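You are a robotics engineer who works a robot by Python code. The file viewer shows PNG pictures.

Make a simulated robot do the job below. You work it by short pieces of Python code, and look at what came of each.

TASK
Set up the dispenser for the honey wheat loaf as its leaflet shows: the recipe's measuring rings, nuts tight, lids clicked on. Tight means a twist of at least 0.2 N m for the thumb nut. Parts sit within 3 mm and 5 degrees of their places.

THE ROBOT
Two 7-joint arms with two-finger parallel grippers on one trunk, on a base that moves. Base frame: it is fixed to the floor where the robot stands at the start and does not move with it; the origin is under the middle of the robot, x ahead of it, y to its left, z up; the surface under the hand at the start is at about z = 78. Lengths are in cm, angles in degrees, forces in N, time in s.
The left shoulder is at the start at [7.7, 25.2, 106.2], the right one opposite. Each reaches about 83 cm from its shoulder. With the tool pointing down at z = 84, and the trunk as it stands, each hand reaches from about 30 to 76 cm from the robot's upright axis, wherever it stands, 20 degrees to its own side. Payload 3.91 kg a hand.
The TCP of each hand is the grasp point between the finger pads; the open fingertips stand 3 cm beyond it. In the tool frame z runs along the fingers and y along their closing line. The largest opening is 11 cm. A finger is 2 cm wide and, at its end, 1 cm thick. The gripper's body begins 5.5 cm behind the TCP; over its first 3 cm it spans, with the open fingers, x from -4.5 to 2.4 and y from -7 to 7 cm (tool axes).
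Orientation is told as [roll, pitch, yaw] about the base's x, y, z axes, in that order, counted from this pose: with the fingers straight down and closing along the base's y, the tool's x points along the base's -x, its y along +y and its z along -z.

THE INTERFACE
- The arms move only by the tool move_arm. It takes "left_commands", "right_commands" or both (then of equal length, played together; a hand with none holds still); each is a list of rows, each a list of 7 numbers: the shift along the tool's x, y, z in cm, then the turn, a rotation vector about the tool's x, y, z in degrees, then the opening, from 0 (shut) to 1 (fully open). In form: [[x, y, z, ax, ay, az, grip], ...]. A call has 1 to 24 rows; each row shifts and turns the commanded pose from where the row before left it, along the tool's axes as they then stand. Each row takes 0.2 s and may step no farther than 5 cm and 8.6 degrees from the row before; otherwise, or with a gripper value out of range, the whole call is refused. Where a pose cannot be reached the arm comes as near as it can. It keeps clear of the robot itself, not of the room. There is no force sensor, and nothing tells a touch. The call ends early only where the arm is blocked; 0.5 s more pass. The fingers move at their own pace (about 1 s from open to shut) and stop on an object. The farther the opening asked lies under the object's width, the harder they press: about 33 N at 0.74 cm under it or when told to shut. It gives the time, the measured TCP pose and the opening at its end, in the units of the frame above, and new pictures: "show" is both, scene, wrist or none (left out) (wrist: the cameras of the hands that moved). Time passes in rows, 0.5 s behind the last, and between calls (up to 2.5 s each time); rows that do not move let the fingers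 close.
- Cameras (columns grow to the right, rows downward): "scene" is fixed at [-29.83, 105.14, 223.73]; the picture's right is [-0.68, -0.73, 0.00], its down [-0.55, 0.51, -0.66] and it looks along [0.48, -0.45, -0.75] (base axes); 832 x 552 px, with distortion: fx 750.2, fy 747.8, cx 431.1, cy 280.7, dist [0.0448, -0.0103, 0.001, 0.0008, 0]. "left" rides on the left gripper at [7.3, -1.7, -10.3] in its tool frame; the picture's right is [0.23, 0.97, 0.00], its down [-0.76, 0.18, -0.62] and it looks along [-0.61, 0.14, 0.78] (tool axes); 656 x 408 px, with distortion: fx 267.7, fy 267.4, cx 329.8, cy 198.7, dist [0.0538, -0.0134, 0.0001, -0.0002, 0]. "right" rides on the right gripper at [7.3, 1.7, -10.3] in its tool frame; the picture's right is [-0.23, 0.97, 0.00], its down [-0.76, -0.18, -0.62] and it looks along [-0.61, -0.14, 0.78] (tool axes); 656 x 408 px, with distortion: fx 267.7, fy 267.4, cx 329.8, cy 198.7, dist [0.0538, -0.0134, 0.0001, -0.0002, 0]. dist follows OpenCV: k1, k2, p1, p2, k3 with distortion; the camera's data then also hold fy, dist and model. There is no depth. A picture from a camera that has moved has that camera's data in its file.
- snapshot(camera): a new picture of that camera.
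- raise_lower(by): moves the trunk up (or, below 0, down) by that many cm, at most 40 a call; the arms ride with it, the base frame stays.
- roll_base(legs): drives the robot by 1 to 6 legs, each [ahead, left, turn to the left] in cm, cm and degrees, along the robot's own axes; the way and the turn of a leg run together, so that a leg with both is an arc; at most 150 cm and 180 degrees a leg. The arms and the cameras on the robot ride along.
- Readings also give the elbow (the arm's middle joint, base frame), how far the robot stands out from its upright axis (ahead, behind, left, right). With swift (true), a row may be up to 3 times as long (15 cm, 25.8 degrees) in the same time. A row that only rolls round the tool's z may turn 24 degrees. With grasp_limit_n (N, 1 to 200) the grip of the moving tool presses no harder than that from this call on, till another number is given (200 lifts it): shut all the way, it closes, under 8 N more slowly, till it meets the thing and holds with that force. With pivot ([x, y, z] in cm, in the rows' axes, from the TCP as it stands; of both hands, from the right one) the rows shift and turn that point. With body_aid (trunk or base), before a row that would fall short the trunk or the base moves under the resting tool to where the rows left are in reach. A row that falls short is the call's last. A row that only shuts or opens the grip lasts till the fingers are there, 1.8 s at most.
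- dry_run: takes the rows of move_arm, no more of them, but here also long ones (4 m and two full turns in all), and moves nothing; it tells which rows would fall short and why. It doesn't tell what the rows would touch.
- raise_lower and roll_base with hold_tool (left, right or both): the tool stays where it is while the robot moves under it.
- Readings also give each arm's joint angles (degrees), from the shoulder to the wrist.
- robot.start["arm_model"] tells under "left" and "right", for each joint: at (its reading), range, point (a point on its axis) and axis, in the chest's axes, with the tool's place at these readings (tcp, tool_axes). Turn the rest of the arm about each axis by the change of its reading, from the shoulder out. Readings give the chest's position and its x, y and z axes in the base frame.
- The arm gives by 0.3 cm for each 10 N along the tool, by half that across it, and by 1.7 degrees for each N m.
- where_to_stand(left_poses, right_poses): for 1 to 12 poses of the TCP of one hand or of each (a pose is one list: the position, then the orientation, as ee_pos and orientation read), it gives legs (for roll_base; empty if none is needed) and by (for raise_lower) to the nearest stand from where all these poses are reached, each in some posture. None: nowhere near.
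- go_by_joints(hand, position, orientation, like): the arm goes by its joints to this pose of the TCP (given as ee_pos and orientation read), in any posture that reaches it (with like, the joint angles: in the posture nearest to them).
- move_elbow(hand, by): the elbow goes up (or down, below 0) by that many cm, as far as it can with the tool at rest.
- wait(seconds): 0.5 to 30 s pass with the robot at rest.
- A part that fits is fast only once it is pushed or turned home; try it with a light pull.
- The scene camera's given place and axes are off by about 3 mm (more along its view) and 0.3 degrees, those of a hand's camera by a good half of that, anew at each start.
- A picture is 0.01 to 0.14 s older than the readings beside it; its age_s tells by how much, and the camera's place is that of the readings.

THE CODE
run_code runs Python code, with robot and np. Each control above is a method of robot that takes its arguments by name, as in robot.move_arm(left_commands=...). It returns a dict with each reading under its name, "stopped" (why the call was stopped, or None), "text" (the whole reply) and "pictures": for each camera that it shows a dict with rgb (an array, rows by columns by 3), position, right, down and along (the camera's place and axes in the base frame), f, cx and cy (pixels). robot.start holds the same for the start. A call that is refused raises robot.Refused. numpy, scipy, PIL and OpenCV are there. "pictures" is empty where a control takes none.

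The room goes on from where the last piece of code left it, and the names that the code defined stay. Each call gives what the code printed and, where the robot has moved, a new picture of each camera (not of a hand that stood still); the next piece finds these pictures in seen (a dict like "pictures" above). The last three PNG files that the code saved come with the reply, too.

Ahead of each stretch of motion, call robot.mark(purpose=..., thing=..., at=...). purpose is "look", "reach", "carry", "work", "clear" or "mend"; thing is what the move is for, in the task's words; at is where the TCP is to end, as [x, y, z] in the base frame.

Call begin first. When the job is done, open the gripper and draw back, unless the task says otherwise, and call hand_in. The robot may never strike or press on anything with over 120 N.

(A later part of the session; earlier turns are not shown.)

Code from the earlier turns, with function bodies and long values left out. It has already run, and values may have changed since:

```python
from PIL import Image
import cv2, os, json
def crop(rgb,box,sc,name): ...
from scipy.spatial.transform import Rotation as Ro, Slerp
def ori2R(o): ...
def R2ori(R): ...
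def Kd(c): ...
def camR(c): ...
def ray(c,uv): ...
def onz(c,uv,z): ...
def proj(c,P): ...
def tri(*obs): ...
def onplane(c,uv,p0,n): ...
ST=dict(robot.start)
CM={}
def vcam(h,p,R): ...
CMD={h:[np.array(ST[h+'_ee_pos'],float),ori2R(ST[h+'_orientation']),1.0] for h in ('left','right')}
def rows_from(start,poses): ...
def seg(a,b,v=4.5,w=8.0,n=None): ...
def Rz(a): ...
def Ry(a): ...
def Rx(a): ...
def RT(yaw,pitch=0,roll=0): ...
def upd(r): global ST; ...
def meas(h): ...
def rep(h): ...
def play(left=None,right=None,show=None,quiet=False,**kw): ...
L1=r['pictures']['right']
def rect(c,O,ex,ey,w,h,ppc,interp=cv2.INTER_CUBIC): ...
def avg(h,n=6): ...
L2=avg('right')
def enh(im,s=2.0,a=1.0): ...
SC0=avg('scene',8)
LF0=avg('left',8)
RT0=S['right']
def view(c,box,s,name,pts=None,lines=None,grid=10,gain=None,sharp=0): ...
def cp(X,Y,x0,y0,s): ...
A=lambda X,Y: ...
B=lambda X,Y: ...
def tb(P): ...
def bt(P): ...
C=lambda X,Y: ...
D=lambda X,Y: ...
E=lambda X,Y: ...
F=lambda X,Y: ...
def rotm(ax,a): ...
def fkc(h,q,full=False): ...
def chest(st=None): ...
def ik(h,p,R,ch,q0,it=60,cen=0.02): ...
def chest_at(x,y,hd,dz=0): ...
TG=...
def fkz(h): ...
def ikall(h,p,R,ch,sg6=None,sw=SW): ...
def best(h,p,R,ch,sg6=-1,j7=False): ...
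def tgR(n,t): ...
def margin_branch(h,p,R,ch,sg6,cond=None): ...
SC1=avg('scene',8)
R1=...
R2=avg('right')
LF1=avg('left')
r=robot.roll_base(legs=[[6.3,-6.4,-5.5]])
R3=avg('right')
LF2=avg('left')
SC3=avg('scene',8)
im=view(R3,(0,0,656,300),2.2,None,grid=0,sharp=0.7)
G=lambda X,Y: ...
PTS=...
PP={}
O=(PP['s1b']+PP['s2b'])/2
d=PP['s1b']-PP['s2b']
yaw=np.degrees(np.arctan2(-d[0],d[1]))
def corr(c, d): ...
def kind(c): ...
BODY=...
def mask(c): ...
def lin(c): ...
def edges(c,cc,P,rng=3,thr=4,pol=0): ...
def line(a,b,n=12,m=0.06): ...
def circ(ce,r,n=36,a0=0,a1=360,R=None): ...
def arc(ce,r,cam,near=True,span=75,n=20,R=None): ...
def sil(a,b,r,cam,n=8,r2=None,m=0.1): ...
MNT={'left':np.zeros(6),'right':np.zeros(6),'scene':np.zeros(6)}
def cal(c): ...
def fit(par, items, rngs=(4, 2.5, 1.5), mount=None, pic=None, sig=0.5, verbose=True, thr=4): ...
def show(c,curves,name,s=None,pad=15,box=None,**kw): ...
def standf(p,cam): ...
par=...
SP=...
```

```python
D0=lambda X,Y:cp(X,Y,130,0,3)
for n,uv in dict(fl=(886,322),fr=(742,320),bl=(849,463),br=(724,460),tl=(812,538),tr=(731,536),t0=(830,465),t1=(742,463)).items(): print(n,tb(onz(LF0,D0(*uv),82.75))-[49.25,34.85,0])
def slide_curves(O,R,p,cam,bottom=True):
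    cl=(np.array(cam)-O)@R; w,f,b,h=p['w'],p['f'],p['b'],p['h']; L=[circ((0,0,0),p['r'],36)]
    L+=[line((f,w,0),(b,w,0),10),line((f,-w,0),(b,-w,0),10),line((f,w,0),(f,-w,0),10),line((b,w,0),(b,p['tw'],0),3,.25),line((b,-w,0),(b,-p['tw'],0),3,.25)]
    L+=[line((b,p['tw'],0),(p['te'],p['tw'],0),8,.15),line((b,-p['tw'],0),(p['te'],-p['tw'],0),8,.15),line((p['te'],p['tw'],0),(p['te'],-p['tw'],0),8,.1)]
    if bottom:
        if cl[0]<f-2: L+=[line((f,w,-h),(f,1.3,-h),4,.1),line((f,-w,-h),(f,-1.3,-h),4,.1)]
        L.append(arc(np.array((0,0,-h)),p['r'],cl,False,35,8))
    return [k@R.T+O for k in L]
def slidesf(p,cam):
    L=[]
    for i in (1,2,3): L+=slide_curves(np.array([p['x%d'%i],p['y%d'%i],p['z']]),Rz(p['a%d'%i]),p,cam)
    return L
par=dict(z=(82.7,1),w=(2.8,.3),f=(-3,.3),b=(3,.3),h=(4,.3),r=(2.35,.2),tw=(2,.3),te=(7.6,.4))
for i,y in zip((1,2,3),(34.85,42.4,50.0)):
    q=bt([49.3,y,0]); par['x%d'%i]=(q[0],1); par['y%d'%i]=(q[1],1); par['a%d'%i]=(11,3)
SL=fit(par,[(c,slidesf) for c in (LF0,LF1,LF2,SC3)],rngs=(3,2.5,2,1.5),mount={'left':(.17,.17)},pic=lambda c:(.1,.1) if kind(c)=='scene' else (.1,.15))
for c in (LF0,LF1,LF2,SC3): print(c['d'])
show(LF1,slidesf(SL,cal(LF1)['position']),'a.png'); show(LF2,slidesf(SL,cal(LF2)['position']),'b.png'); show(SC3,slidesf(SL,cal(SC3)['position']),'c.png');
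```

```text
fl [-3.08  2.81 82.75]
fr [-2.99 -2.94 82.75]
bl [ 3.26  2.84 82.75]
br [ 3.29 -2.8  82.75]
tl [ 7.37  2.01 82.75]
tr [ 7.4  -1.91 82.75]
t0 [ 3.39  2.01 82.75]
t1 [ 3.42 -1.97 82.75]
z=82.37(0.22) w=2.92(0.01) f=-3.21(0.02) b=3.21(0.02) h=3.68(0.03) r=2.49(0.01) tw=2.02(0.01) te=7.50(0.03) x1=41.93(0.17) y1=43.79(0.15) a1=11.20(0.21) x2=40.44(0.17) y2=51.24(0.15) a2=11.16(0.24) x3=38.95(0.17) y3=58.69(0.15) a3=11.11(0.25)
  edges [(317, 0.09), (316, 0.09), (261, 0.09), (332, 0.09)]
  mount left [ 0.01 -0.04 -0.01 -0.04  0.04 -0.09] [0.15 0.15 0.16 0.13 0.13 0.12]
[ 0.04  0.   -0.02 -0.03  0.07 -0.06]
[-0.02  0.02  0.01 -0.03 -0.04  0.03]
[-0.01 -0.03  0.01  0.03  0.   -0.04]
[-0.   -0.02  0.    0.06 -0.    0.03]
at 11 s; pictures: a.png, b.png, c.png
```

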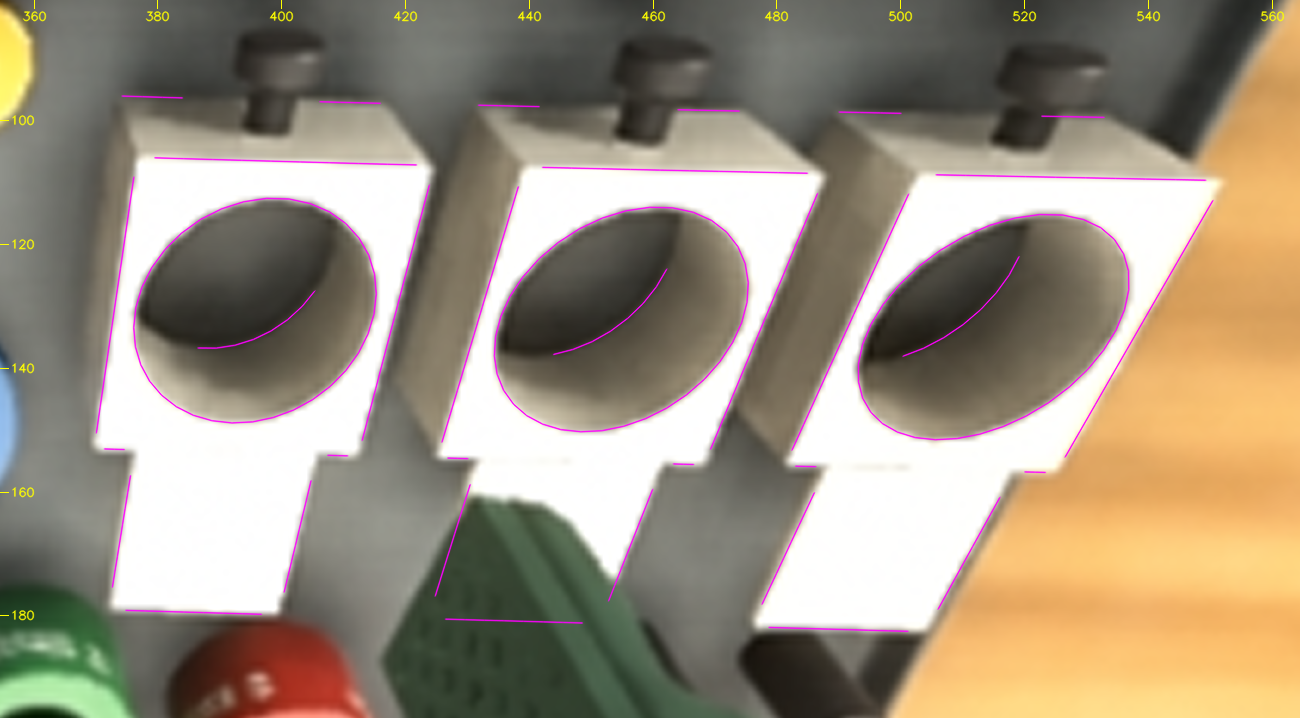

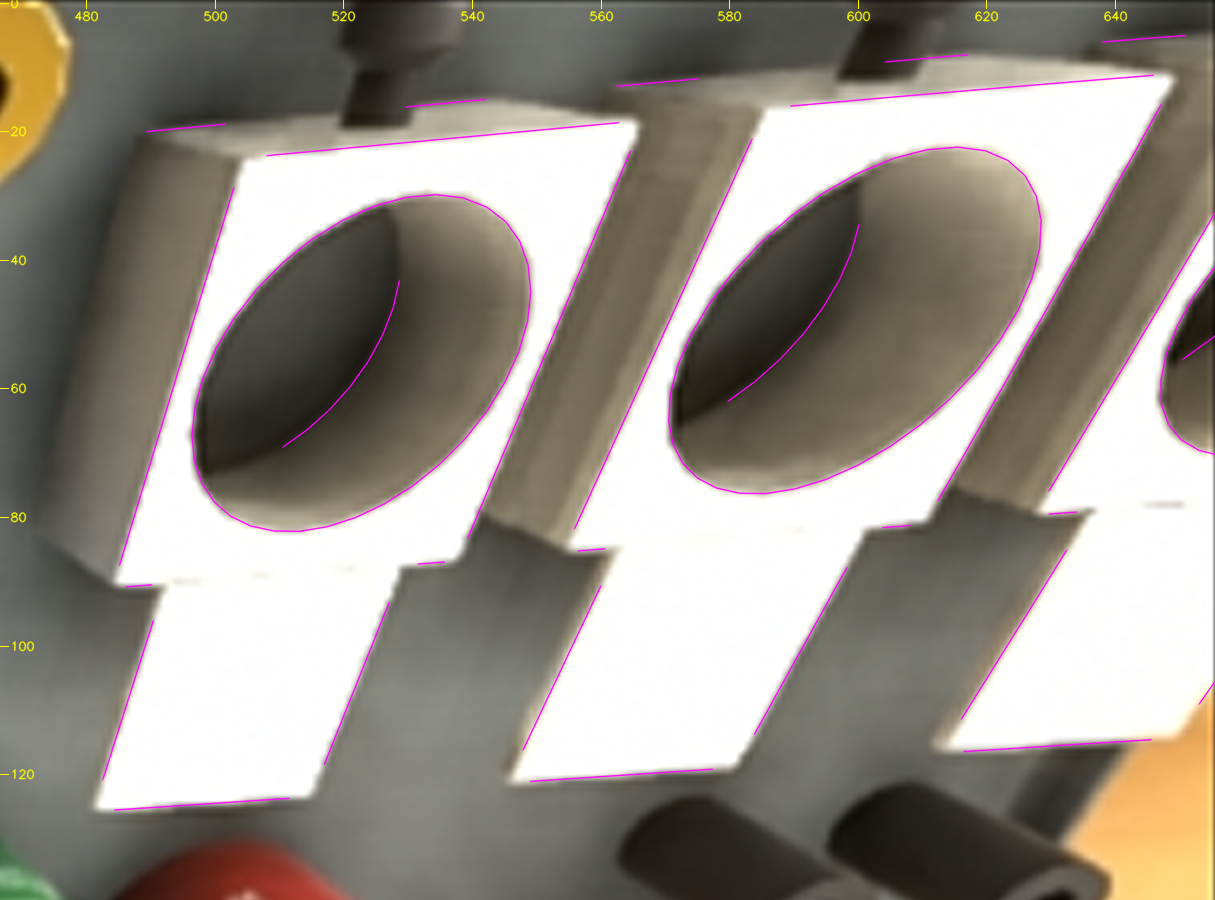

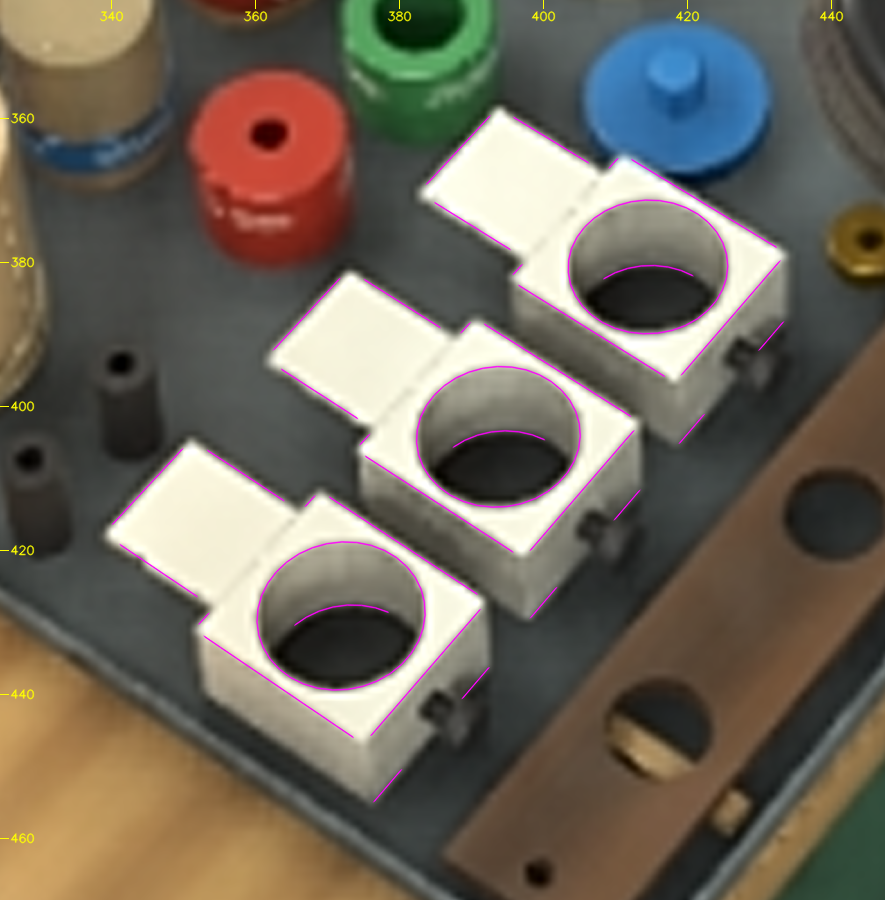

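```python
def toolcam(h,c):
    o=dict(c); t,M=CM[h]; o['position']=t.copy(); o['right'],o['down'],o['along']=M; o.pop('d',None); return o
tc=toolcam('left',LF0)
ims=[]
im=rect(tc,(1,-9,-7),np.array([0,1.,0]),np.array([0,0,1.]),18,11,75)
im=np.clip(255*(im/255.)**0.65,0,255).astype(np.uint8).copy()
for y in range(-9,10): cv2.line(im,(int((y+9)*75),0),(int((y+9)*75),825),(255,255,0) if y else (255,0,0),1); cv2.putText(im,str(y),(int((y+9)*75)+3,15),0,.5,(255,255,0))
for z in range(-7,5): cv2.line(im,(0,int((z+7)*75)),(1350,int((z+7)*75)),(255,255,0) if z else (255,0,0),1); cv2.putText(im,str(z),(3,int((z+7)*75)+15),0,.5,(255,255,0))
Image.fromarray(im).save('a.png')
view(LF2,(270,0,480,250),4.4,'b.png',grid=20,sharp=.5); view(LF2,(440,100,656,270),6,'c.png',grid=20,sharp=.5);
```

```text
at 11 s; pictures: a.png, b.png, c.png
```

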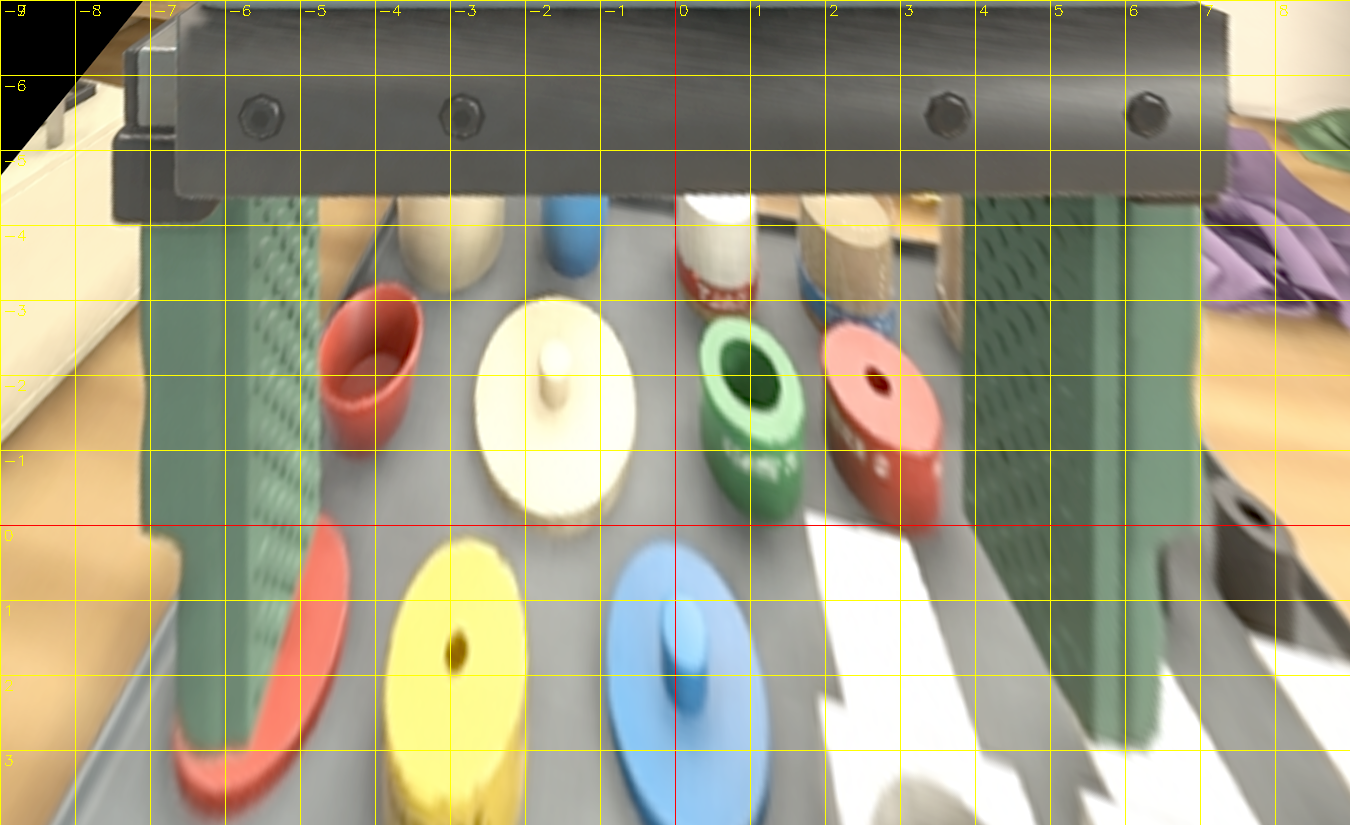

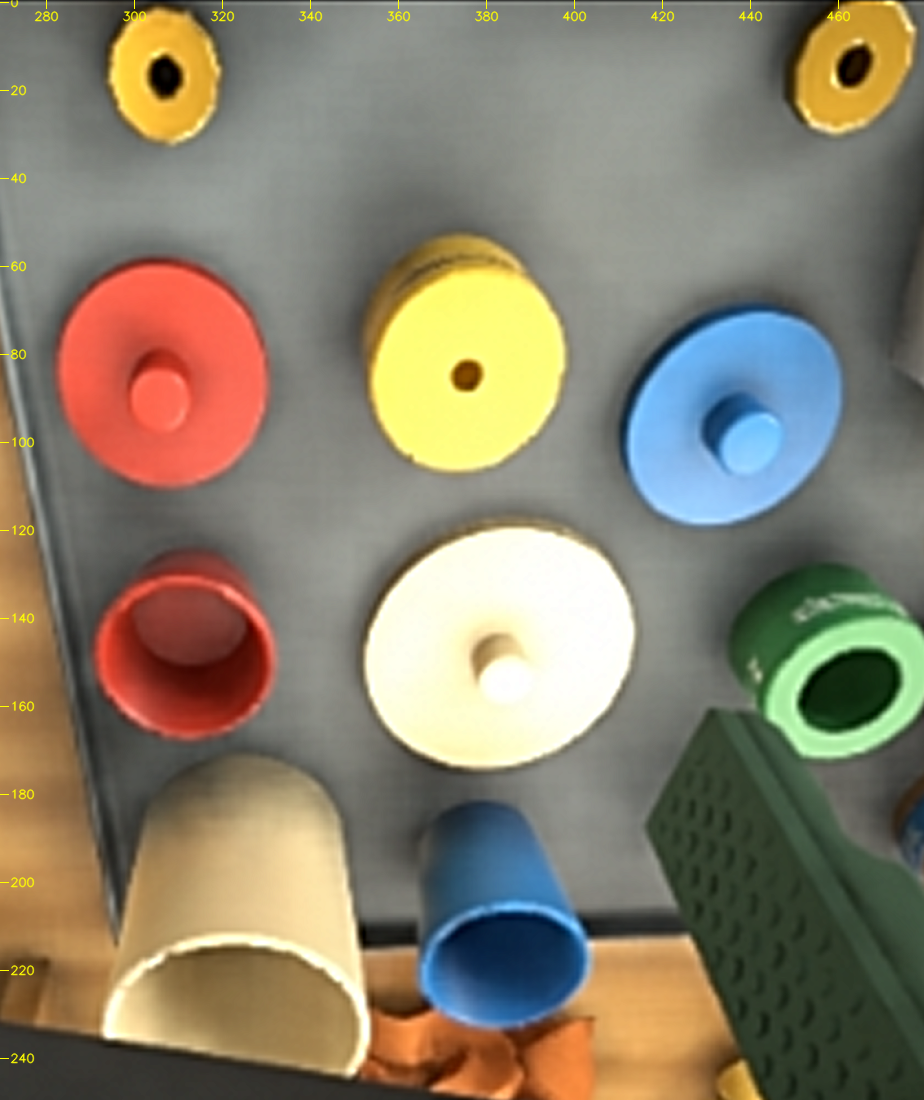

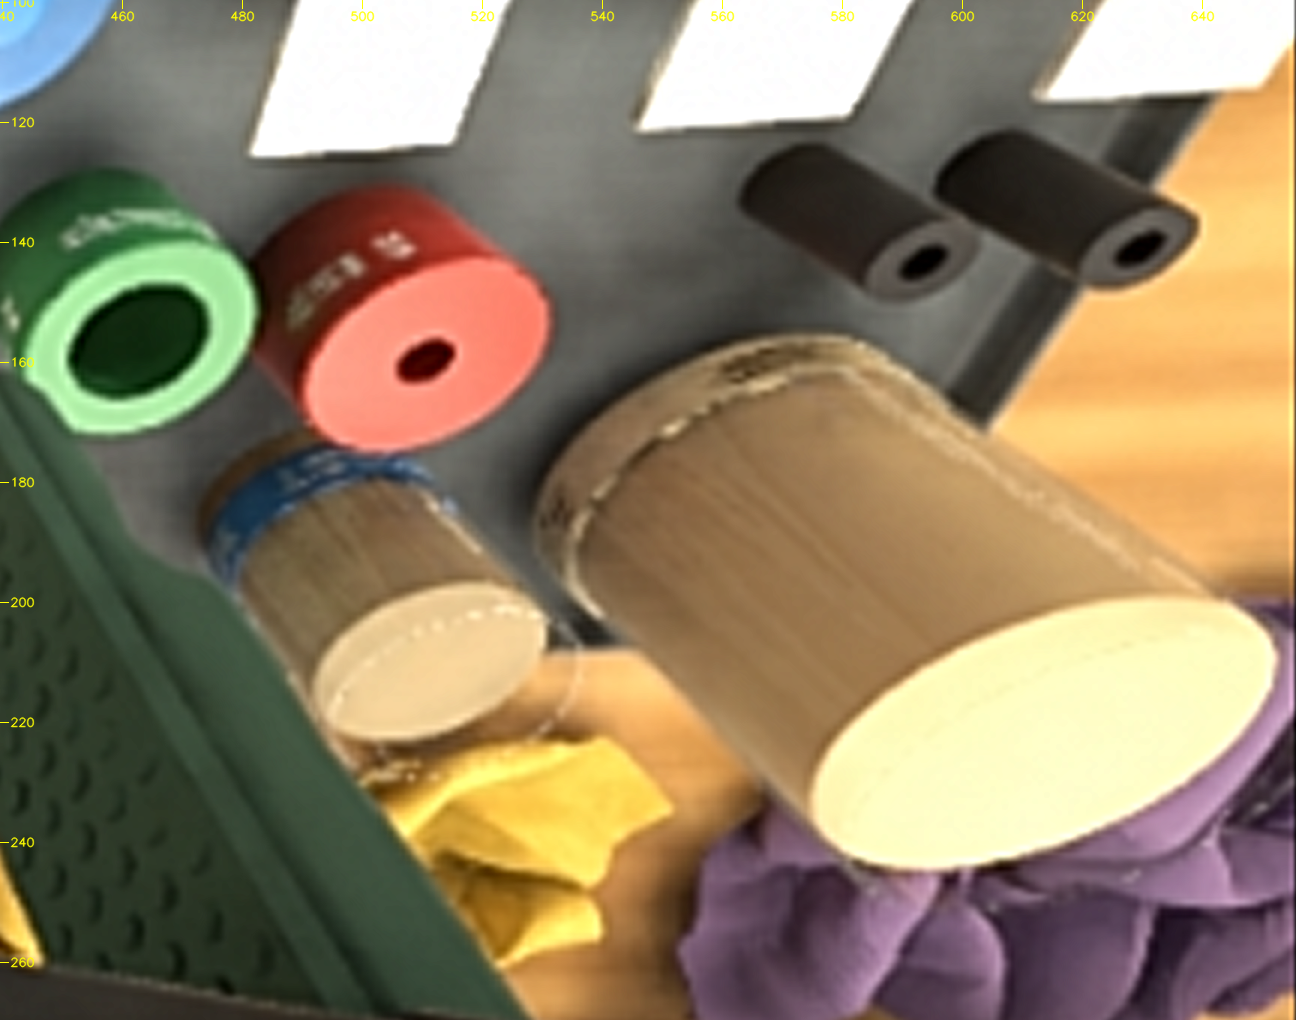

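```python
def path(h,wps,v=4.6,w=8.0,blend=3.0,acc=2.0,vend=None,start=None):
    # wps: (pos,R,grip[,speed]); corners are rounded, the speed eases in and out; one pose a row
    st=start or CMD[h]; W=[(np.array(st[0],float),st[1],st[2],v)]
    for x in wps: W.append((np.array(x[0],float),x[1] if x[1] is not None else W[-1][1],x[2] if len(x)>2 and x[2] is not None else W[-1][2],x[3] if len(x)>3 else v))
    P=[];Q=[];Gp=[];V=[];Sx=[];s=0
    for a,b in zip(W[:-1],W[1:]):
        rv=Ro.from_matrix(a[1].T@b[1]).as_rotvec(); L=max(np.linalg.norm(b[0]-a[0]),np.degrees(np.linalg.norm(rv))/w*v,1e-3); n=max(2,int(L/0.1))
        t=np.arange(1,n+1)/n
        P.append(a[0]+t[:,None]*(b[0]-a[0])); Q.append((Ro.from_matrix(a[1])*Ro.from_rotvec(t[:,None]*rv)).as_quat()); Gp.append(np.full(n,b[2])); V.append(np.full(n,b[3])); Sx.append(s+t*L); s+=L
    P=np.vstack([W[0][0]]+P); Q=np.vstack([Ro.from_matrix(W[0][1]).as_quat()]+Q); Gp=np.r_[W[0][2],np.concatenate(Gp)]; V=np.r_[W[1][3],np.concatenate(V)]; Sx=np.r_[0,np.concatenate(Sx)]
    for i in range(1,len(Q)):
        if Q[i]@Q[i-1]<0: Q[i]*=-1
    N=len(P); P2=P.copy(); Q2=Q.copy(); k=int(blend/0.1)
    cP=np.vstack([np.zeros(3),np.cumsum(P,0)]); cQ=np.vstack([np.zeros(4),np.cumsum(Q,0)])
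    for i in range(N):
        m=min(k,int(i*0.6),int((N-1-i)*0.6)); P2[i]=(cP[i+m+1]-cP[i-m])/(2*m+1); Q2[i]=cQ[i+m+1]-cQ[i-m]
    vv=V.copy(); vv[0]=min(vv[0],1.0); vv[-1]=min(vv[-1],vend or 0.8)
    for i in range(1,N): vv[i]=min(vv[i],np.sqrt(vv[i-1]**2+2*acc*(Sx[i]-Sx[i-1])))
    for i in range(N-2,-1,-1): vv[i]=min(vv[i],np.sqrt(vv[i+1]**2+2*acc*(Sx[i+1]-Sx[i])))
    T=np.r_[0,np.cumsum(np.diff(Sx)/((vv[1:]+vv[:-1])/2))]; n=max(1,int(np.ceil(T[-1]-0.02)))
    out=[]
    for j in range(1,n+1):
        i=min(N-1,int(np.searchsorted(T,T[-1]*j/n-1e-9))); out.append((P2[i].copy(),Ro.from_quat(Q2[i]).as_matrix(),float(Gp[i])))
    return out
def dry(h,wps):
    ps=[]; last=CMD[h]
    for x in wps:
        last=(np.array(x[0],float),x[1] if x[1] is not None else last[1],1.0); ps.append(last)
    return robot.dry_run(**{h+'_commands':rows_from(CMD[h],ps)})['text']
SO=np.array([SP['ox'],SP['oy'],SP['oz']]); SY=SP['yaw']
def sf(u,v,z=0): return SO+Rz(SY)@np.array([u,v,z],float)
def fs(P): return (np.array(P)-SO)@Rz(SY)
up=lambda p,z:np.array([p[0],p[1],z],float)
s1=np.array([SL['x1'],SL['y1'],82.9]); s3=np.array([SL['x3'],SL['y3'],82.9])
Rs=RT(11.2); Rd=RT(SY)
print(dry('left',[(up(s1,92),Rs),(s1,Rs),(up(s1,96),Rs),(up(sf(-5,22),105),Rd),(up(sf(0,-9),103),Rd),(sf(0,-9,4.3),Rd),(sf(0,-14.75,10),Rd),(sf(0,-9,22),Rd),(up(s3,100),Rs),(s3,Rs)]))
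Rr=RT(47,-55); pr=CMD['right'][0]+[-0.5,-0.5,1.0]
print(dry('right',[(pr,Rr)]))
c=vcam('right',pr,Rr); print(proj(c,np.array([sf(0,v,z) for v in (14.75,9,0,-9,-14.75) for z in (0,6,14)])).round().astype(int).tolist(),fs(c['position']),fs(pr))
```

```text
left hand would fall short: row 5, 6, 7, 8, 9 (row 5: joint 2 at its end (1 is at the shoulder); short by 15.4 cm and 0.0 degrees; another posture of the arm reaches the last pose; with body_aid the robot looks for a place from which the rows are in reach)
every row is in reach
[[458, 62], [464, 103], [472, 155], [429, 63], [435, 105], [444, 160], [376, 63], [384, 110], [394, 170], [312, 62], [322, 114], [334, 181], [262, 61], [274, 118], [288, 189]] [-29.25 -22.71  14.41] [-17.61 -17.53  14.48]
at 11 s; pictures: scene
```

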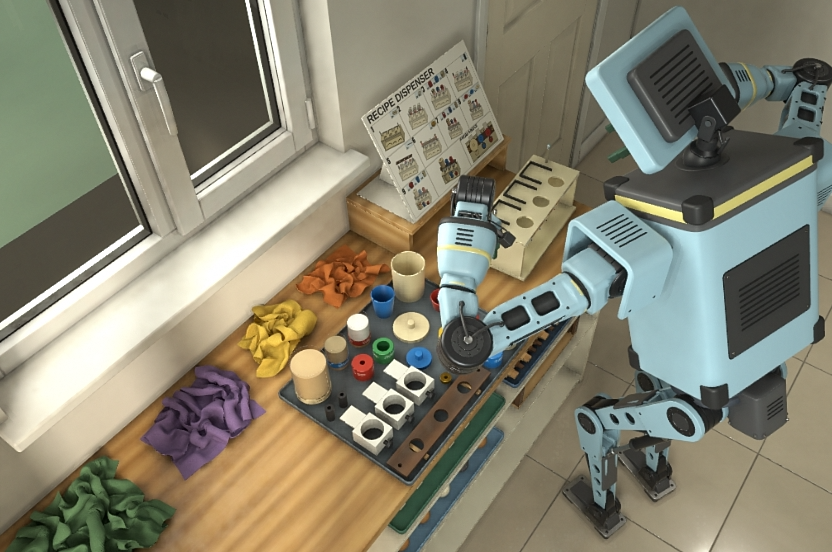

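```python
def table(h,p,R,sg6=-1,cond=lambda q:q[0]>40,step=3):
    o=ikall(h,p,R,chest(),sg6)
    if o is None: print('  out of reach'); return
    Q,M,El,d=o; m=M.min(2); print(' d=%.1f'%d)
    for i in range(len(Q)):
        for j in range(0,Q.shape[1],step):
            if m[i,j]>0 and cond(Q[i,j]): print('   ',Q[i,j].round(),'elbow',tb(El[j]).round(),round(m[i,j]))
for n,p,R in [('hover',up(s1,88),Rs),('grip',s1,Rs),('mid',up(sf(-3,25),106),Rd),('st1',sf(0,9,4.3),Rd),('st3',sf(0,-9,4.3),Rd),('cream ring',bt([40,11.4,83]),RT(11,20))]:
    print(n); table('left',p,R)
```

```text
hover
 d=39.7
    [ 168.   36.  127.  115. -145.  -21.  -74.] elbow [ 44.  23. 135.] 2
    [ 159.   30.  125.  115. -123.  -28.  -91.] elbow [ 47.  19. 133.] 11
    [ 150.   25.  122.  115. -110.  -38. -100.] elbow [ 50.  15. 131.] 20
    [ 141.   20.  118.  115. -101.  -48. -104.] elbow [ 52.  12. 127.] 29
    [ 131.   15.  114.  115.  -94.  -58. -105.] elbow [ 54.   9. 123.] 29
    [ 122.   12.  109.  115.  -88.  -68. -105.] elbow [ 54.   7. 118.] 29
    [ 113.    9.  104.  115.  -82.  -79. -104.] elbow [ 54.   5. 113.] 29
    [ 103.    7.   98.  115.  -76.  -89. -103.] elbow [ 53.   4. 108.] 26
    [  93.    6.   92.  115.  -70.  -99. -100.] elbow [ 52.   4. 103.] 16
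    [  83.    6.   86.  115.  -63. -109.  -95.] elbow [50.  5. 98.] 6
    [ 167.  131. -126.  115.   63. -109.   10.] elbow [20. 37. 98.] 3
    [ 154.  126. -123.  115.   70.  -99.   14.] elbow [ 19.  40. 103.] 16
    [ 139.  121. -117.  115.   76.  -89.   17.] elbow [ 19.  41. 108.] 26
    [ 120.  117. -108.  115.   82.  -79.   19.] elbow [ 20.  42. 113.] 29
    [ 98. 115. -95. 115.  88. -68.  20.] elbow [ 22.  42. 118.] 29
    [ 75. 115. -81. 115.  94. -58.  20.] elbow [ 24.  41. 123.] 29
    [ 54. 118. -69. 115. 101. -48.  18.] elbow [ 27.  39. 127.] 29
grip
 d=41.1
    [ 161.   41.  132.  111. -135.  -16.  -82.] elbow [ 46.  25. 131.] 9
    [ 152.   35.  131.  111. -114.  -25.  -99.] elbow [ 49.  21. 129.] 16
    [ 143.   29.  128.  111. -102.  -35. -105.] elbow [ 51.  17. 127.] 19
    [ 134.   23.  125.  111.  -94.  -45. -107.] elbow [ 53.  13. 124.] 22
    [ 126.   18.  120.  111.  -88.  -55. -107.] elbow [ 54.  10. 120.] 27
    [ 117.   14.  116.  111.  -82.  -65. -106.] elbow [ 54.   8. 115.] 31
    [ 108.   10.  110.  111.  -76.  -75. -104.] elbow [ 54.   6. 110.] 33
    [  99.    7.  104.  111.  -71.  -85. -101.] elbow [ 53.   5. 106.] 30
    [ 89.   5.  98. 111. -64. -94. -97.] elbow [ 51.   4. 101.] 21
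    [  80.    4.   91.  111.  -57. -103.  -92.] elbow [48.  5. 96.] 12
    [  70.    5.   85.  111.  -49. -112.  -86.] elbow [45.  6. 92.] 3
    [ 169.  135. -133.  111.   57. -103.    7.] elbow [19. 36. 96.] 1
    [ 159.  129. -132.  111.   64.  -94.   12.] elbow [ 19.  39. 101.] 11
    [ 146.  122. -129.  111.   71.  -85.   16.] elbow [ 19.  41. 106.] 18
    [ 131.  117. -123.  111.   76.  -75.   19.] elbow [ 21.  42. 110.] 24
    [ 110.  112. -111.  111.   82.  -65.   21.] elbow [ 23.  42. 115.] 33
    [ 84. 110. -94. 111.  88. -55.  22.] elbow [ 25.  42. 120.] 33
    [ 56. 111. -76. 111.  94. -45.  22.] elbow [ 28.  40. 124.] 33
mid
 d=34.6
    [ 101.   62.  -54.  126.   99. -112.   88.] elbow [ 47.  29. 113.] 3
    [ 123.   66.  -81.  126.  103. -102.   86.] elbow [ 46.  31. 118.] 13
    [ 148.   65. -110.  126.  107.  -91.   83.] elbow [ 44.  31. 124.] 18
    [ 167.   60. -133.  126.  112.  -81.   79.] elbow [ 43.  30. 129.] 3
st1
 d=43.2
    [  87.   32.  -55.  106.   71. -114.   88.] elbow [ 52.  14. 103.] 1
    [  97.   36.  -68.  106.   79. -104.   91.] elbow [ 53.  15. 108.] 11
    [108.  38. -83. 106.  86. -95.  92.] elbow [ 53.  16. 113.] 20
    [120.  38. -98. 106.  93. -85.  92.] elbow [ 54.  16. 118.] 30
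    [ 131.   36. -112.  106.  100.  -75.   91.] elbow [ 53.  15. 122.] 35
    [ 141.   31. -125.  106.  107.  -65.   89.] elbow [ 52.  14. 127.] 22
    [ 149.   25. -137.  106.  116.  -56.   84.] elbow [ 51.  11. 131.] 10
    [ 155.   18. -147.  106.  127.  -47.   78.] elbow [ 49.   8. 134.] 0
st3
 d=55.7
    [  93.   -0.  -54.   71.   54. -113.   80.] elbow [ 50.  -5. 104.] 2
    [  98.    3.  -64.   71.   65. -107.   84.] elbow [ 51.  -3. 107.] 8
    [ 105.    5.  -74.   71.   75. -100.   87.] elbow [ 52.  -2. 110.] 15
    [111.   7. -85.  71.  85. -93.  88.] elbow [ 53.  -2. 113.] 22
    [118.   7. -96.  71.  94. -86.  88.] elbow [ 53.  -2. 117.] 29
    [ 124.    5. -106.   71.  104.  -79.   87.] elbow [ 52.  -2. 120.] 28
    [ 131.    3. -117.   71.  114.  -72.   84.] elbow [ 51.  -3. 123.] 26
    [ 136.   -1. -127.   71.  125.  -66.   81.] elbow [ 50.  -5. 126.] 20
    [ 141.   -5. -137.   71.  138.  -60.   75.] elbow [ 48.  -7. 128.] 10
    [ 145.  -10. -146.   71.  151.  -56.   68.] elbow [ 46.  -8. 130.] 1
cream ring
 d=29.4
    [ 127.   85. -137.  136.   85.  -72.   69.] elbow [ 38.  38. 114.] 8
    [133. -17. 143. 136. -93. -45. -81.] elbow [ 48. -10. 123.] 4
at 11 s; pictures: none, as the robot has not moved
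```

```python
def iknear(h,p,R,like,sg6=-1):
    Q,M,El,d=ikall(h,p,R,chest(),sg6); Qf=Q.reshape(-1,7); m=M.min(2).ravel(); dd=np.linalg.norm(Qf-like,axis=1)+1e3*(m<2); return Qf[dd.argmin()]
pH=up(s1,92.)
qe=iknear('left',pH,Rs,[108,115,-100,115,86,-72,20]); print(qe)
qs=np.array(ST['left_joint angles']); c0,c1=chest()
for t in np.linspace(0,1,9):
    p,R=fkc('left',qs+(qe-qs)*t); print(tb(c0+c1@p),R2ori(c1@R))
```

```text
[105.34 117.07 -92.49 116.08  89.05 -78.13  19.27]
[ 49.23  14.46 104.69] [-0.09  0.16 -5.6 ]
[ 50.78  14.2  104.16] [ 1.54  0.71 -8.04]
[ 52.18  15.08 103.49] [ 3.38  1.23 -8.64]
[ 53.33  17.12 102.69] [ 5.05  1.54 -7.56]
[ 54.06  20.18 101.71] [ 6.17  1.52 -5.09]
[ 54.15  23.98 100.41] [ 6.43  1.2  -1.57]
[53.43 28.11 98.53] [5.58 0.69 2.6 ]
[51.84 32.   95.8 ] [3.45 0.22 7.01]
[49.51 34.99 92.  ] [ 0.    0.   11.21]
at 11 s; pictures: none, as the robot has not moved
```

```python
robot.mark(purpose='reach',thing='slide for the salt station',at=s1.tolist())
r=robot.go_by_joints(hand='left',position=pH.tolist(),orientation=[0,0,11.2],like=qe.tolist()); upd(r); CMD['left']=[pH.copy(),Rs,1.0]; rep('left')
print(dry('left',[(s1,Rs),(up(s1,96),Rs),(up(sf(-5,22),105),Rd),(up(sf(0,-9),103),Rd),(sf(0,-9,4.3),Rd),(sf(0,-14.75,10),Rd),(sf(0,-9,22),Rd),(up(s3,100),Rs),(s3,Rs)]))
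for yw in (52,55,58):
    Rr=RT(yw,-55); pr=CMD['right'][0]+[0,0.5,1.0]
    print(dry('right',[(pr,Rr)]))
    c=vcam('right',pr,Rr); print(proj(c,np.array([sf(0,v,z) for v in (14.75,9,0,-9,-14.75) for z in (0,14)])).round().astype(int).tolist(),fs(c['position']),fs(pr))
def snap(h,n=4):
    c=avg(h,n); c['cam']=h; c['st']=dict(ST); c['cmd']=[np.array(x) for x in CMD[h]] if h in CMD else None; return c
LF3=snap('left')
```

```text
left pos [42.01 43.76 91.96] ori [0.4, -0.1, 11.1] w 11.0 | meas-cmd [ 0.08 -0.03 -0.04] [ 0.41 -0.02 -0.1 ] | J [100.0, 116.9, -89.7, 116.1, 89.9, -75.4, 19.5] stopped None t 15.2
every row is in reach
every row is in reach
[[436, 69], [450, 159], [409, 68], [424, 164], [358, 65], [377, 173], [293, 61], [317, 184], [241, 58], [269, 193]] [-28.01 -22.87  14.41] [-16.86 -16.7   14.48]
every row is in reach
[[423, 74], [437, 162], [397, 72], [413, 166], [348, 68], [368, 175], [284, 63], [309, 186], [231, 58], [261, 194]] [-27.67 -23.45  14.41] [-16.86 -16.7   14.48]
right hand would fall short: row 1 (row 1: joint 7 at its end (1 is at the shoulder); short by 0.3 cm and 5.0 degrees; another posture of the arm reaches the last pose; with body_aid the robot looks for a place from which the rows are in reach)
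[[411, 78], [425, 164], [387, 76], [402, 169], [339, 71], [358, 177], [276, 64], [300, 187], [222, 57], [252, 196]] [-27.3  -24.    14.41] [-16.86 -16.7   14.48]
at 15 s; pictures: scene, left
```

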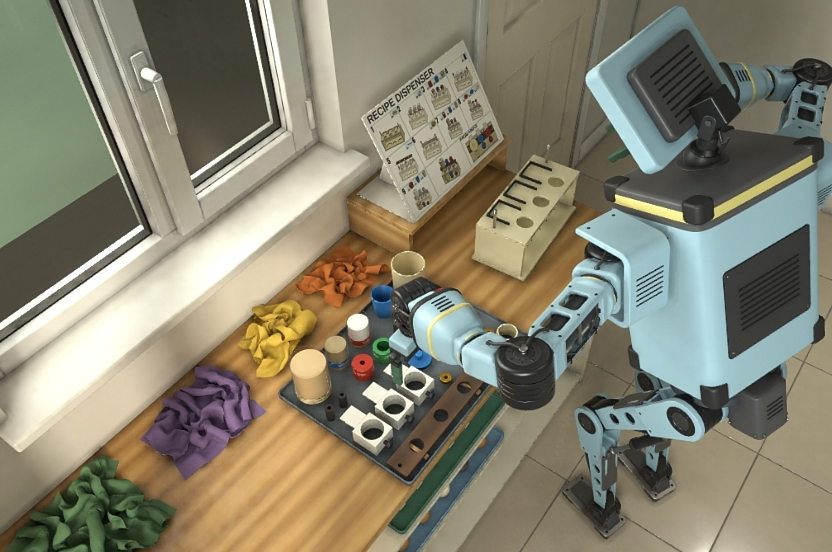

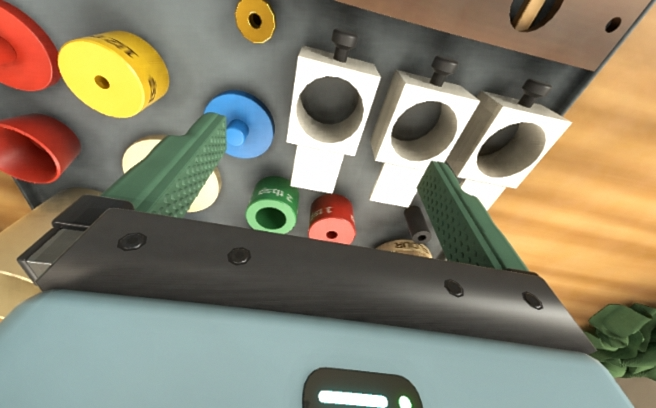

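```python
SC4=avg('scene',8)
def withsig(vals,par): return {k:(vals[k],par[k][1]) for k in par}
parSL=withsig(SL,par)
PIC=lambda c:(.03,.03) if kind(c)=='scene' else (.08,.12)
SL=fit(parSL,[(c,slidesf) for c in (LF0,LF1,LF2,LF3,SC3)],rngs=(3,2,1.5),mount={'left':(.17,.17),'scene':(.3,.3)},pic=PIC)
for c in (LF0,LF1,LF2,LF3,SC3): print(c['d'])
show(LF3,slidesf(SL,cal(LF3)['position']),'a.png');
c=LF3; R=ori2R(c['st']['left_orientation']); print(R.T@(c['position']-np.array(c['st']['left_ee_pos'])), c['cmd'][1].T@(c['position']-c['cmd'][0]),(camR(c)@c['cmd'][1]).round(4))
view(SC4,(460,135,600,290),7,'b.png',gain=.8);
```

```text
z=82.33(0.21) w=2.92(0.01) f=-3.21(0.01) b=3.22(0.02) h=3.69(0.03) r=2.50(0.01) tw=2.02(0.01) te=7.51(0.03) x1=42.02(0.17) y1=43.78(0.16) a1=11.14(0.20) x2=40.54(0.17) y2=51.24(0.16) a2=11.11(0.21) x3=39.06(0.18) y3=58.71(0.17) a3=11.04(0.23)
  edges [(317, 0.11), (317, 0.1), (261, 0.09), (304, 0.11), (331, 0.08)]
  mount left [-0.01 -0.01 -0.01 -0.06 -0.04 -0.07] [0.15 0.16 0.16 0.11 0.12 0.13]
  mount scene [-0.    0.07 -0.05 -0.06 -0.06  0.09] [0.28 0.28 0.28 0.11 0.11 0.18]
[ 0.05  0.01 -0.01 -0.03  0.07 -0.03]
[-0.01  0.02  0.02 -0.03 -0.04  0.05]
[-0.01 -0.03  0.01  0.02 -0.01 -0.02]
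[-0.03 -0.01 -0.03  0.02 -0.04 -0.03]
[-0.  0. -0. -0. -0.  0.]
[  7.32  -1.66 -10.3 ] [  7.27  -1.77 -10.24] [[ 0.23  0.97 -0.01]
 [-0.76  0.17 -0.62]
 [-0.61  0.15  0.78]]
at 15 s; pictures: a.png, b.png
```

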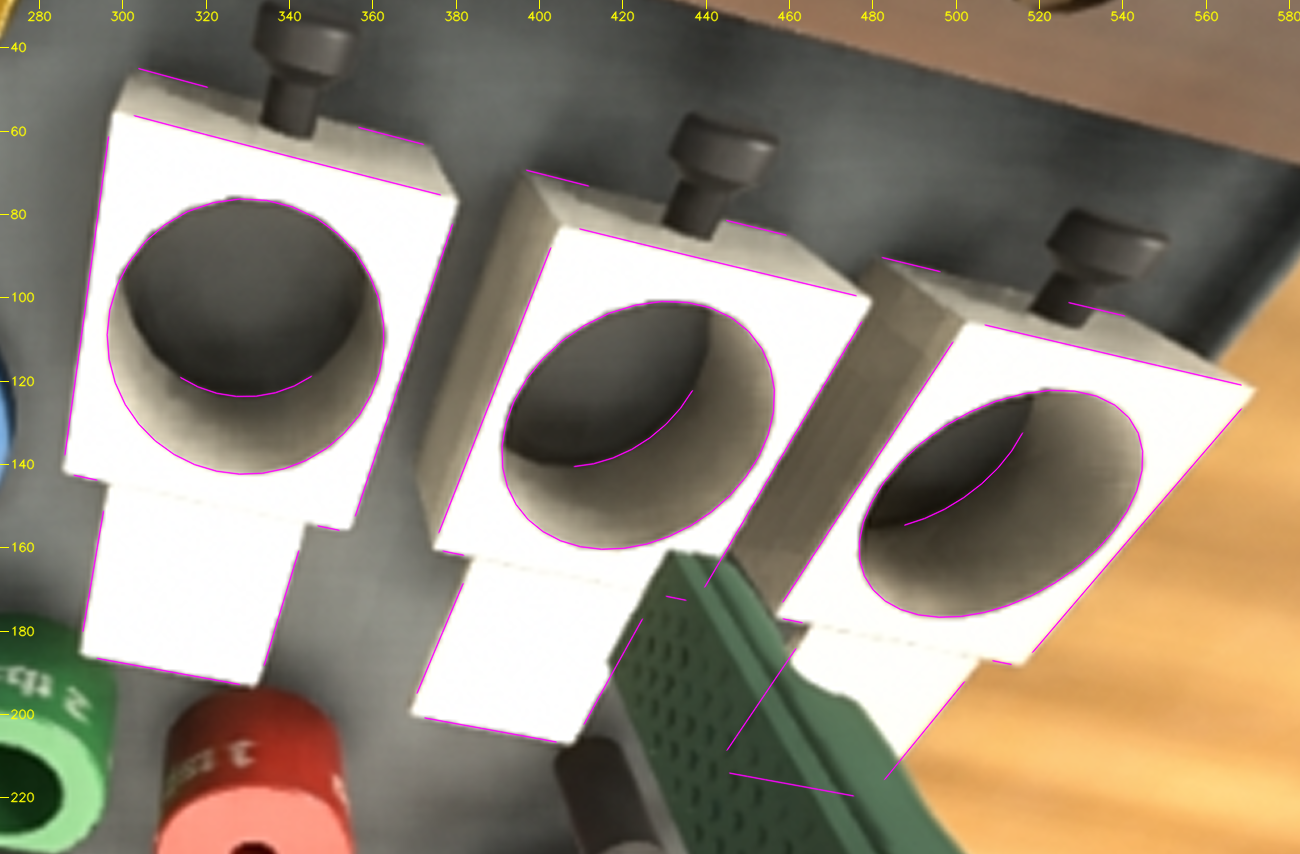

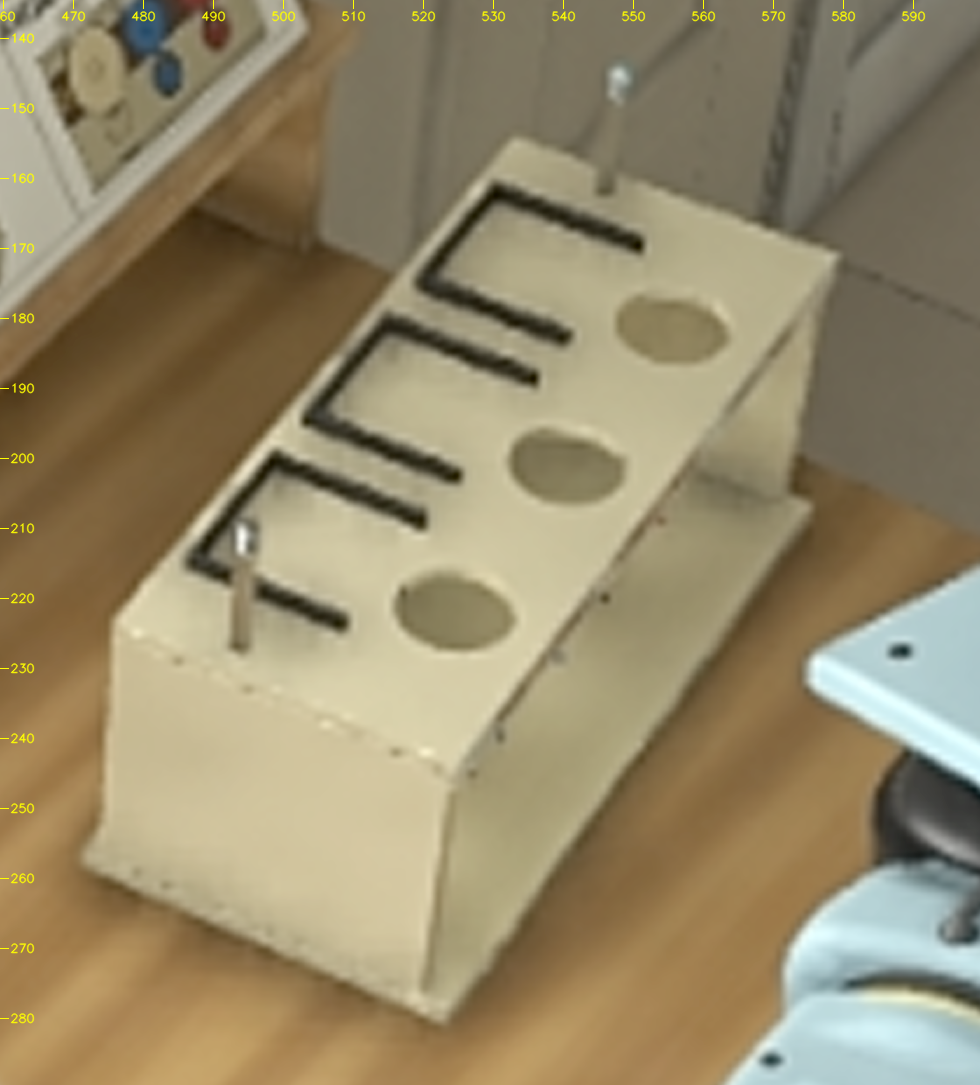

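```python
G_=lambda w:w/11.0
s1=np.array([SL['x1'],SL['y1']+0.03,82.85]); Rs=RT(11.1)
robot.mark(purpose='reach',thing='slide for the salt station',at=s1.tolist())
pl=path('left',[(up(s1,86.3),Rs,G_(6.6),2.0),(s1,Rs,G_(6.6),1.6)],acc=1.0)
prr=path('right',[(CMD['right'][0]+[0,0.5,1.0],RT(54,-55),1.0)],w=4)
print(len(pl),len(prr))
r=play(left=pl,right=prr,show='wrist')
c=snap('left',2); show(c,slidesf(SL,cal(c)['position']),'a.png',box=(150,0,560,280))
```

```text
6 6
left pos [41.97 43.73 82.83] ori [0.0, 0.0, 11.1] w 6.62 | meas-cmd [-0.05 -0.08 -0.02] [0. 0. 0.] | J [96.8, 110.4, -103.3, 111.2, 84.7, -59.4, 21.6] stopped None t 16.9
right pos [ 49.82 -32.14 105.94] ori [-0.1, -55.2, 53.8] w 11.01 | meas-cmd [-0.09  0.02 -0.08] [ 0.13 -0.16 -0.28] | J [142.9, 65.0, -118.9, 134.4, -90.2, 24.7, -172.6] stopped None t 16.9
at 17 s; pictures: scene, right, left, a.png
```

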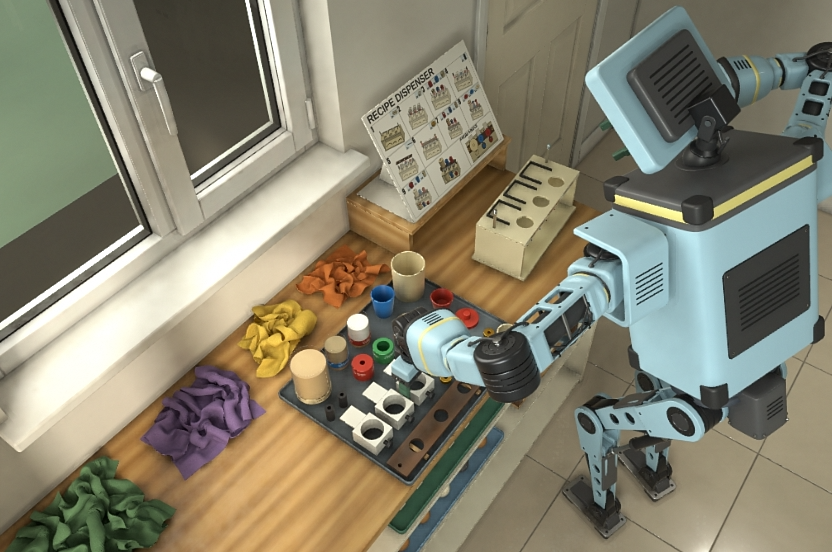

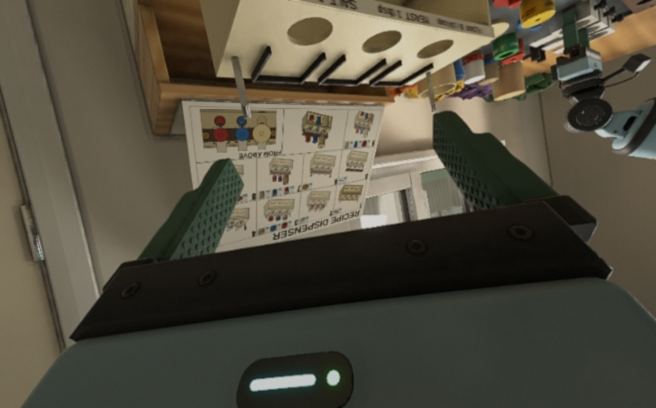

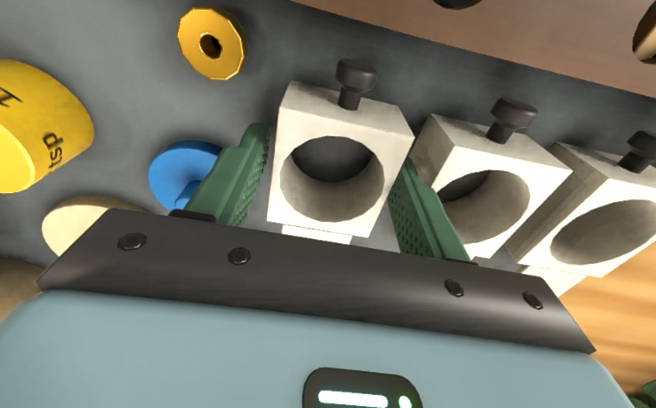

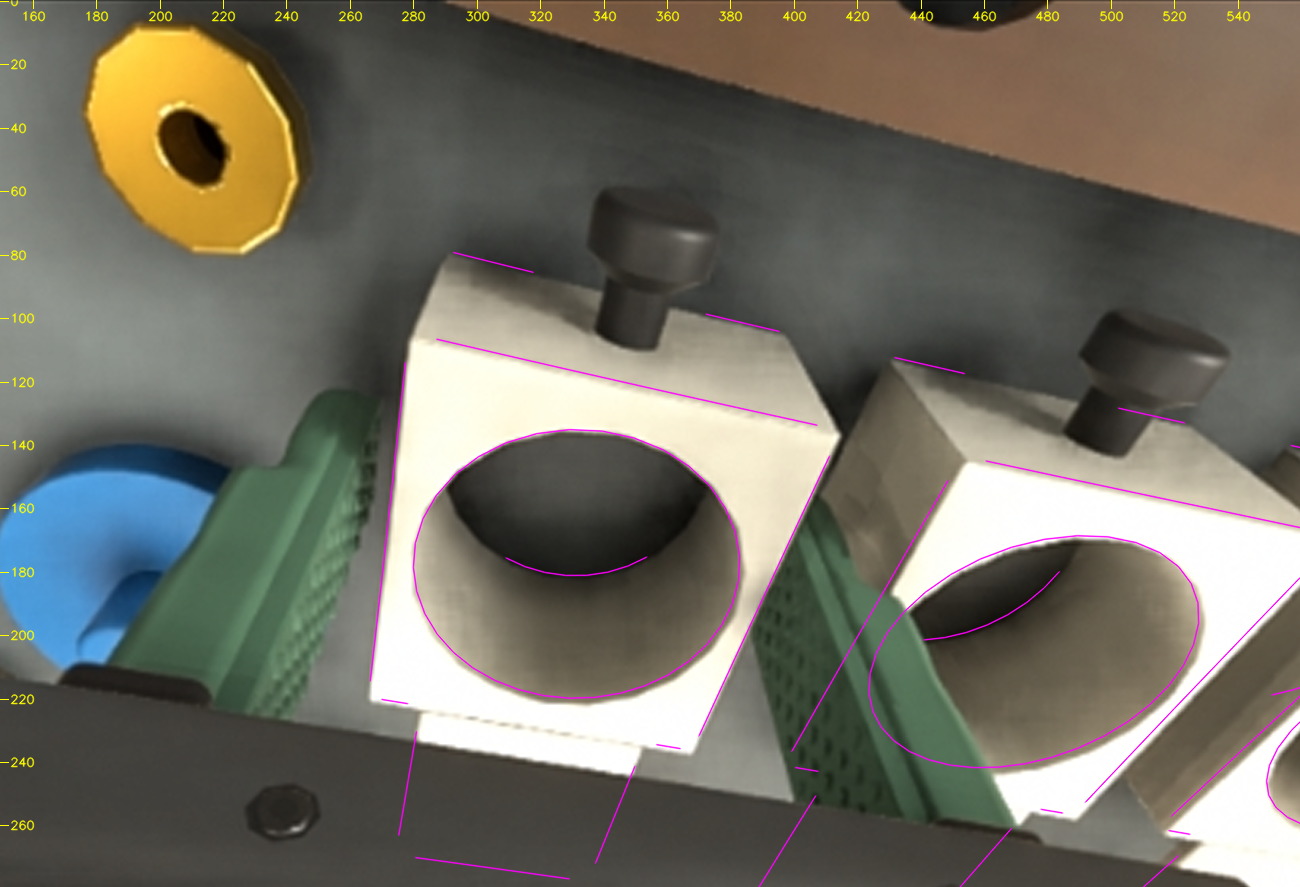

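```python
LF4=c
def grip(h,g,lim=None,n=1,**kw):
    p,R,_=CMD[h]
    if lim: kw['grasp_limit_n']=lim
    return play(**{h:[(p,R,g)]*n},**kw)
grip('left',0,lim=25)
LF5=snap('left',2)
if 5.3<ST['left_width']<6.0:
    hov=sf(-0.15,-9,4.25+2.0)
    robot.mark(purpose='carry',thing='slide into the salt station guides',at=sf(0,-9,4.25).tolist())
    pl=path('left',[(up(s1,91),Rs,0),(bt([51,14,103]),RT(13),0),(sf(-3,12,13),Rd,0),(sf(-0.3,-7,12),Rd,0),(hov,Rd,0,2.5)])
    print(len(pl)); r=play(left=pl,show='wrist')
    LF6=snap('left'); R4=snap('right')
    view(R4,(200,0,470,200),4.5,'a.png',grid=20)
```

```text
left pos [42.06 43.74 82.77] ori [0.0, 0.0, 11.1] w 5.69 | meas-cmd [ 0.04 -0.07 -0.08] [0. 0. 0.] | J [96.8, 110.4, -103.3, 111.0, 84.7, -59.4, 21.5] stopped None t 17.9
21
left pos [ 64.   -20.27  97.81] ori [0.0, 0.0, 15.4] w 5.69 | meas-cmd [0.02 0.03 0.02] [0.   0.   0.03] | J [112.7, 6.7, -83.9, 71.0, 86.0, -94.8, 88.3] stopped None t 22.5
at 23 s; pictures: scene, left, a.png
```

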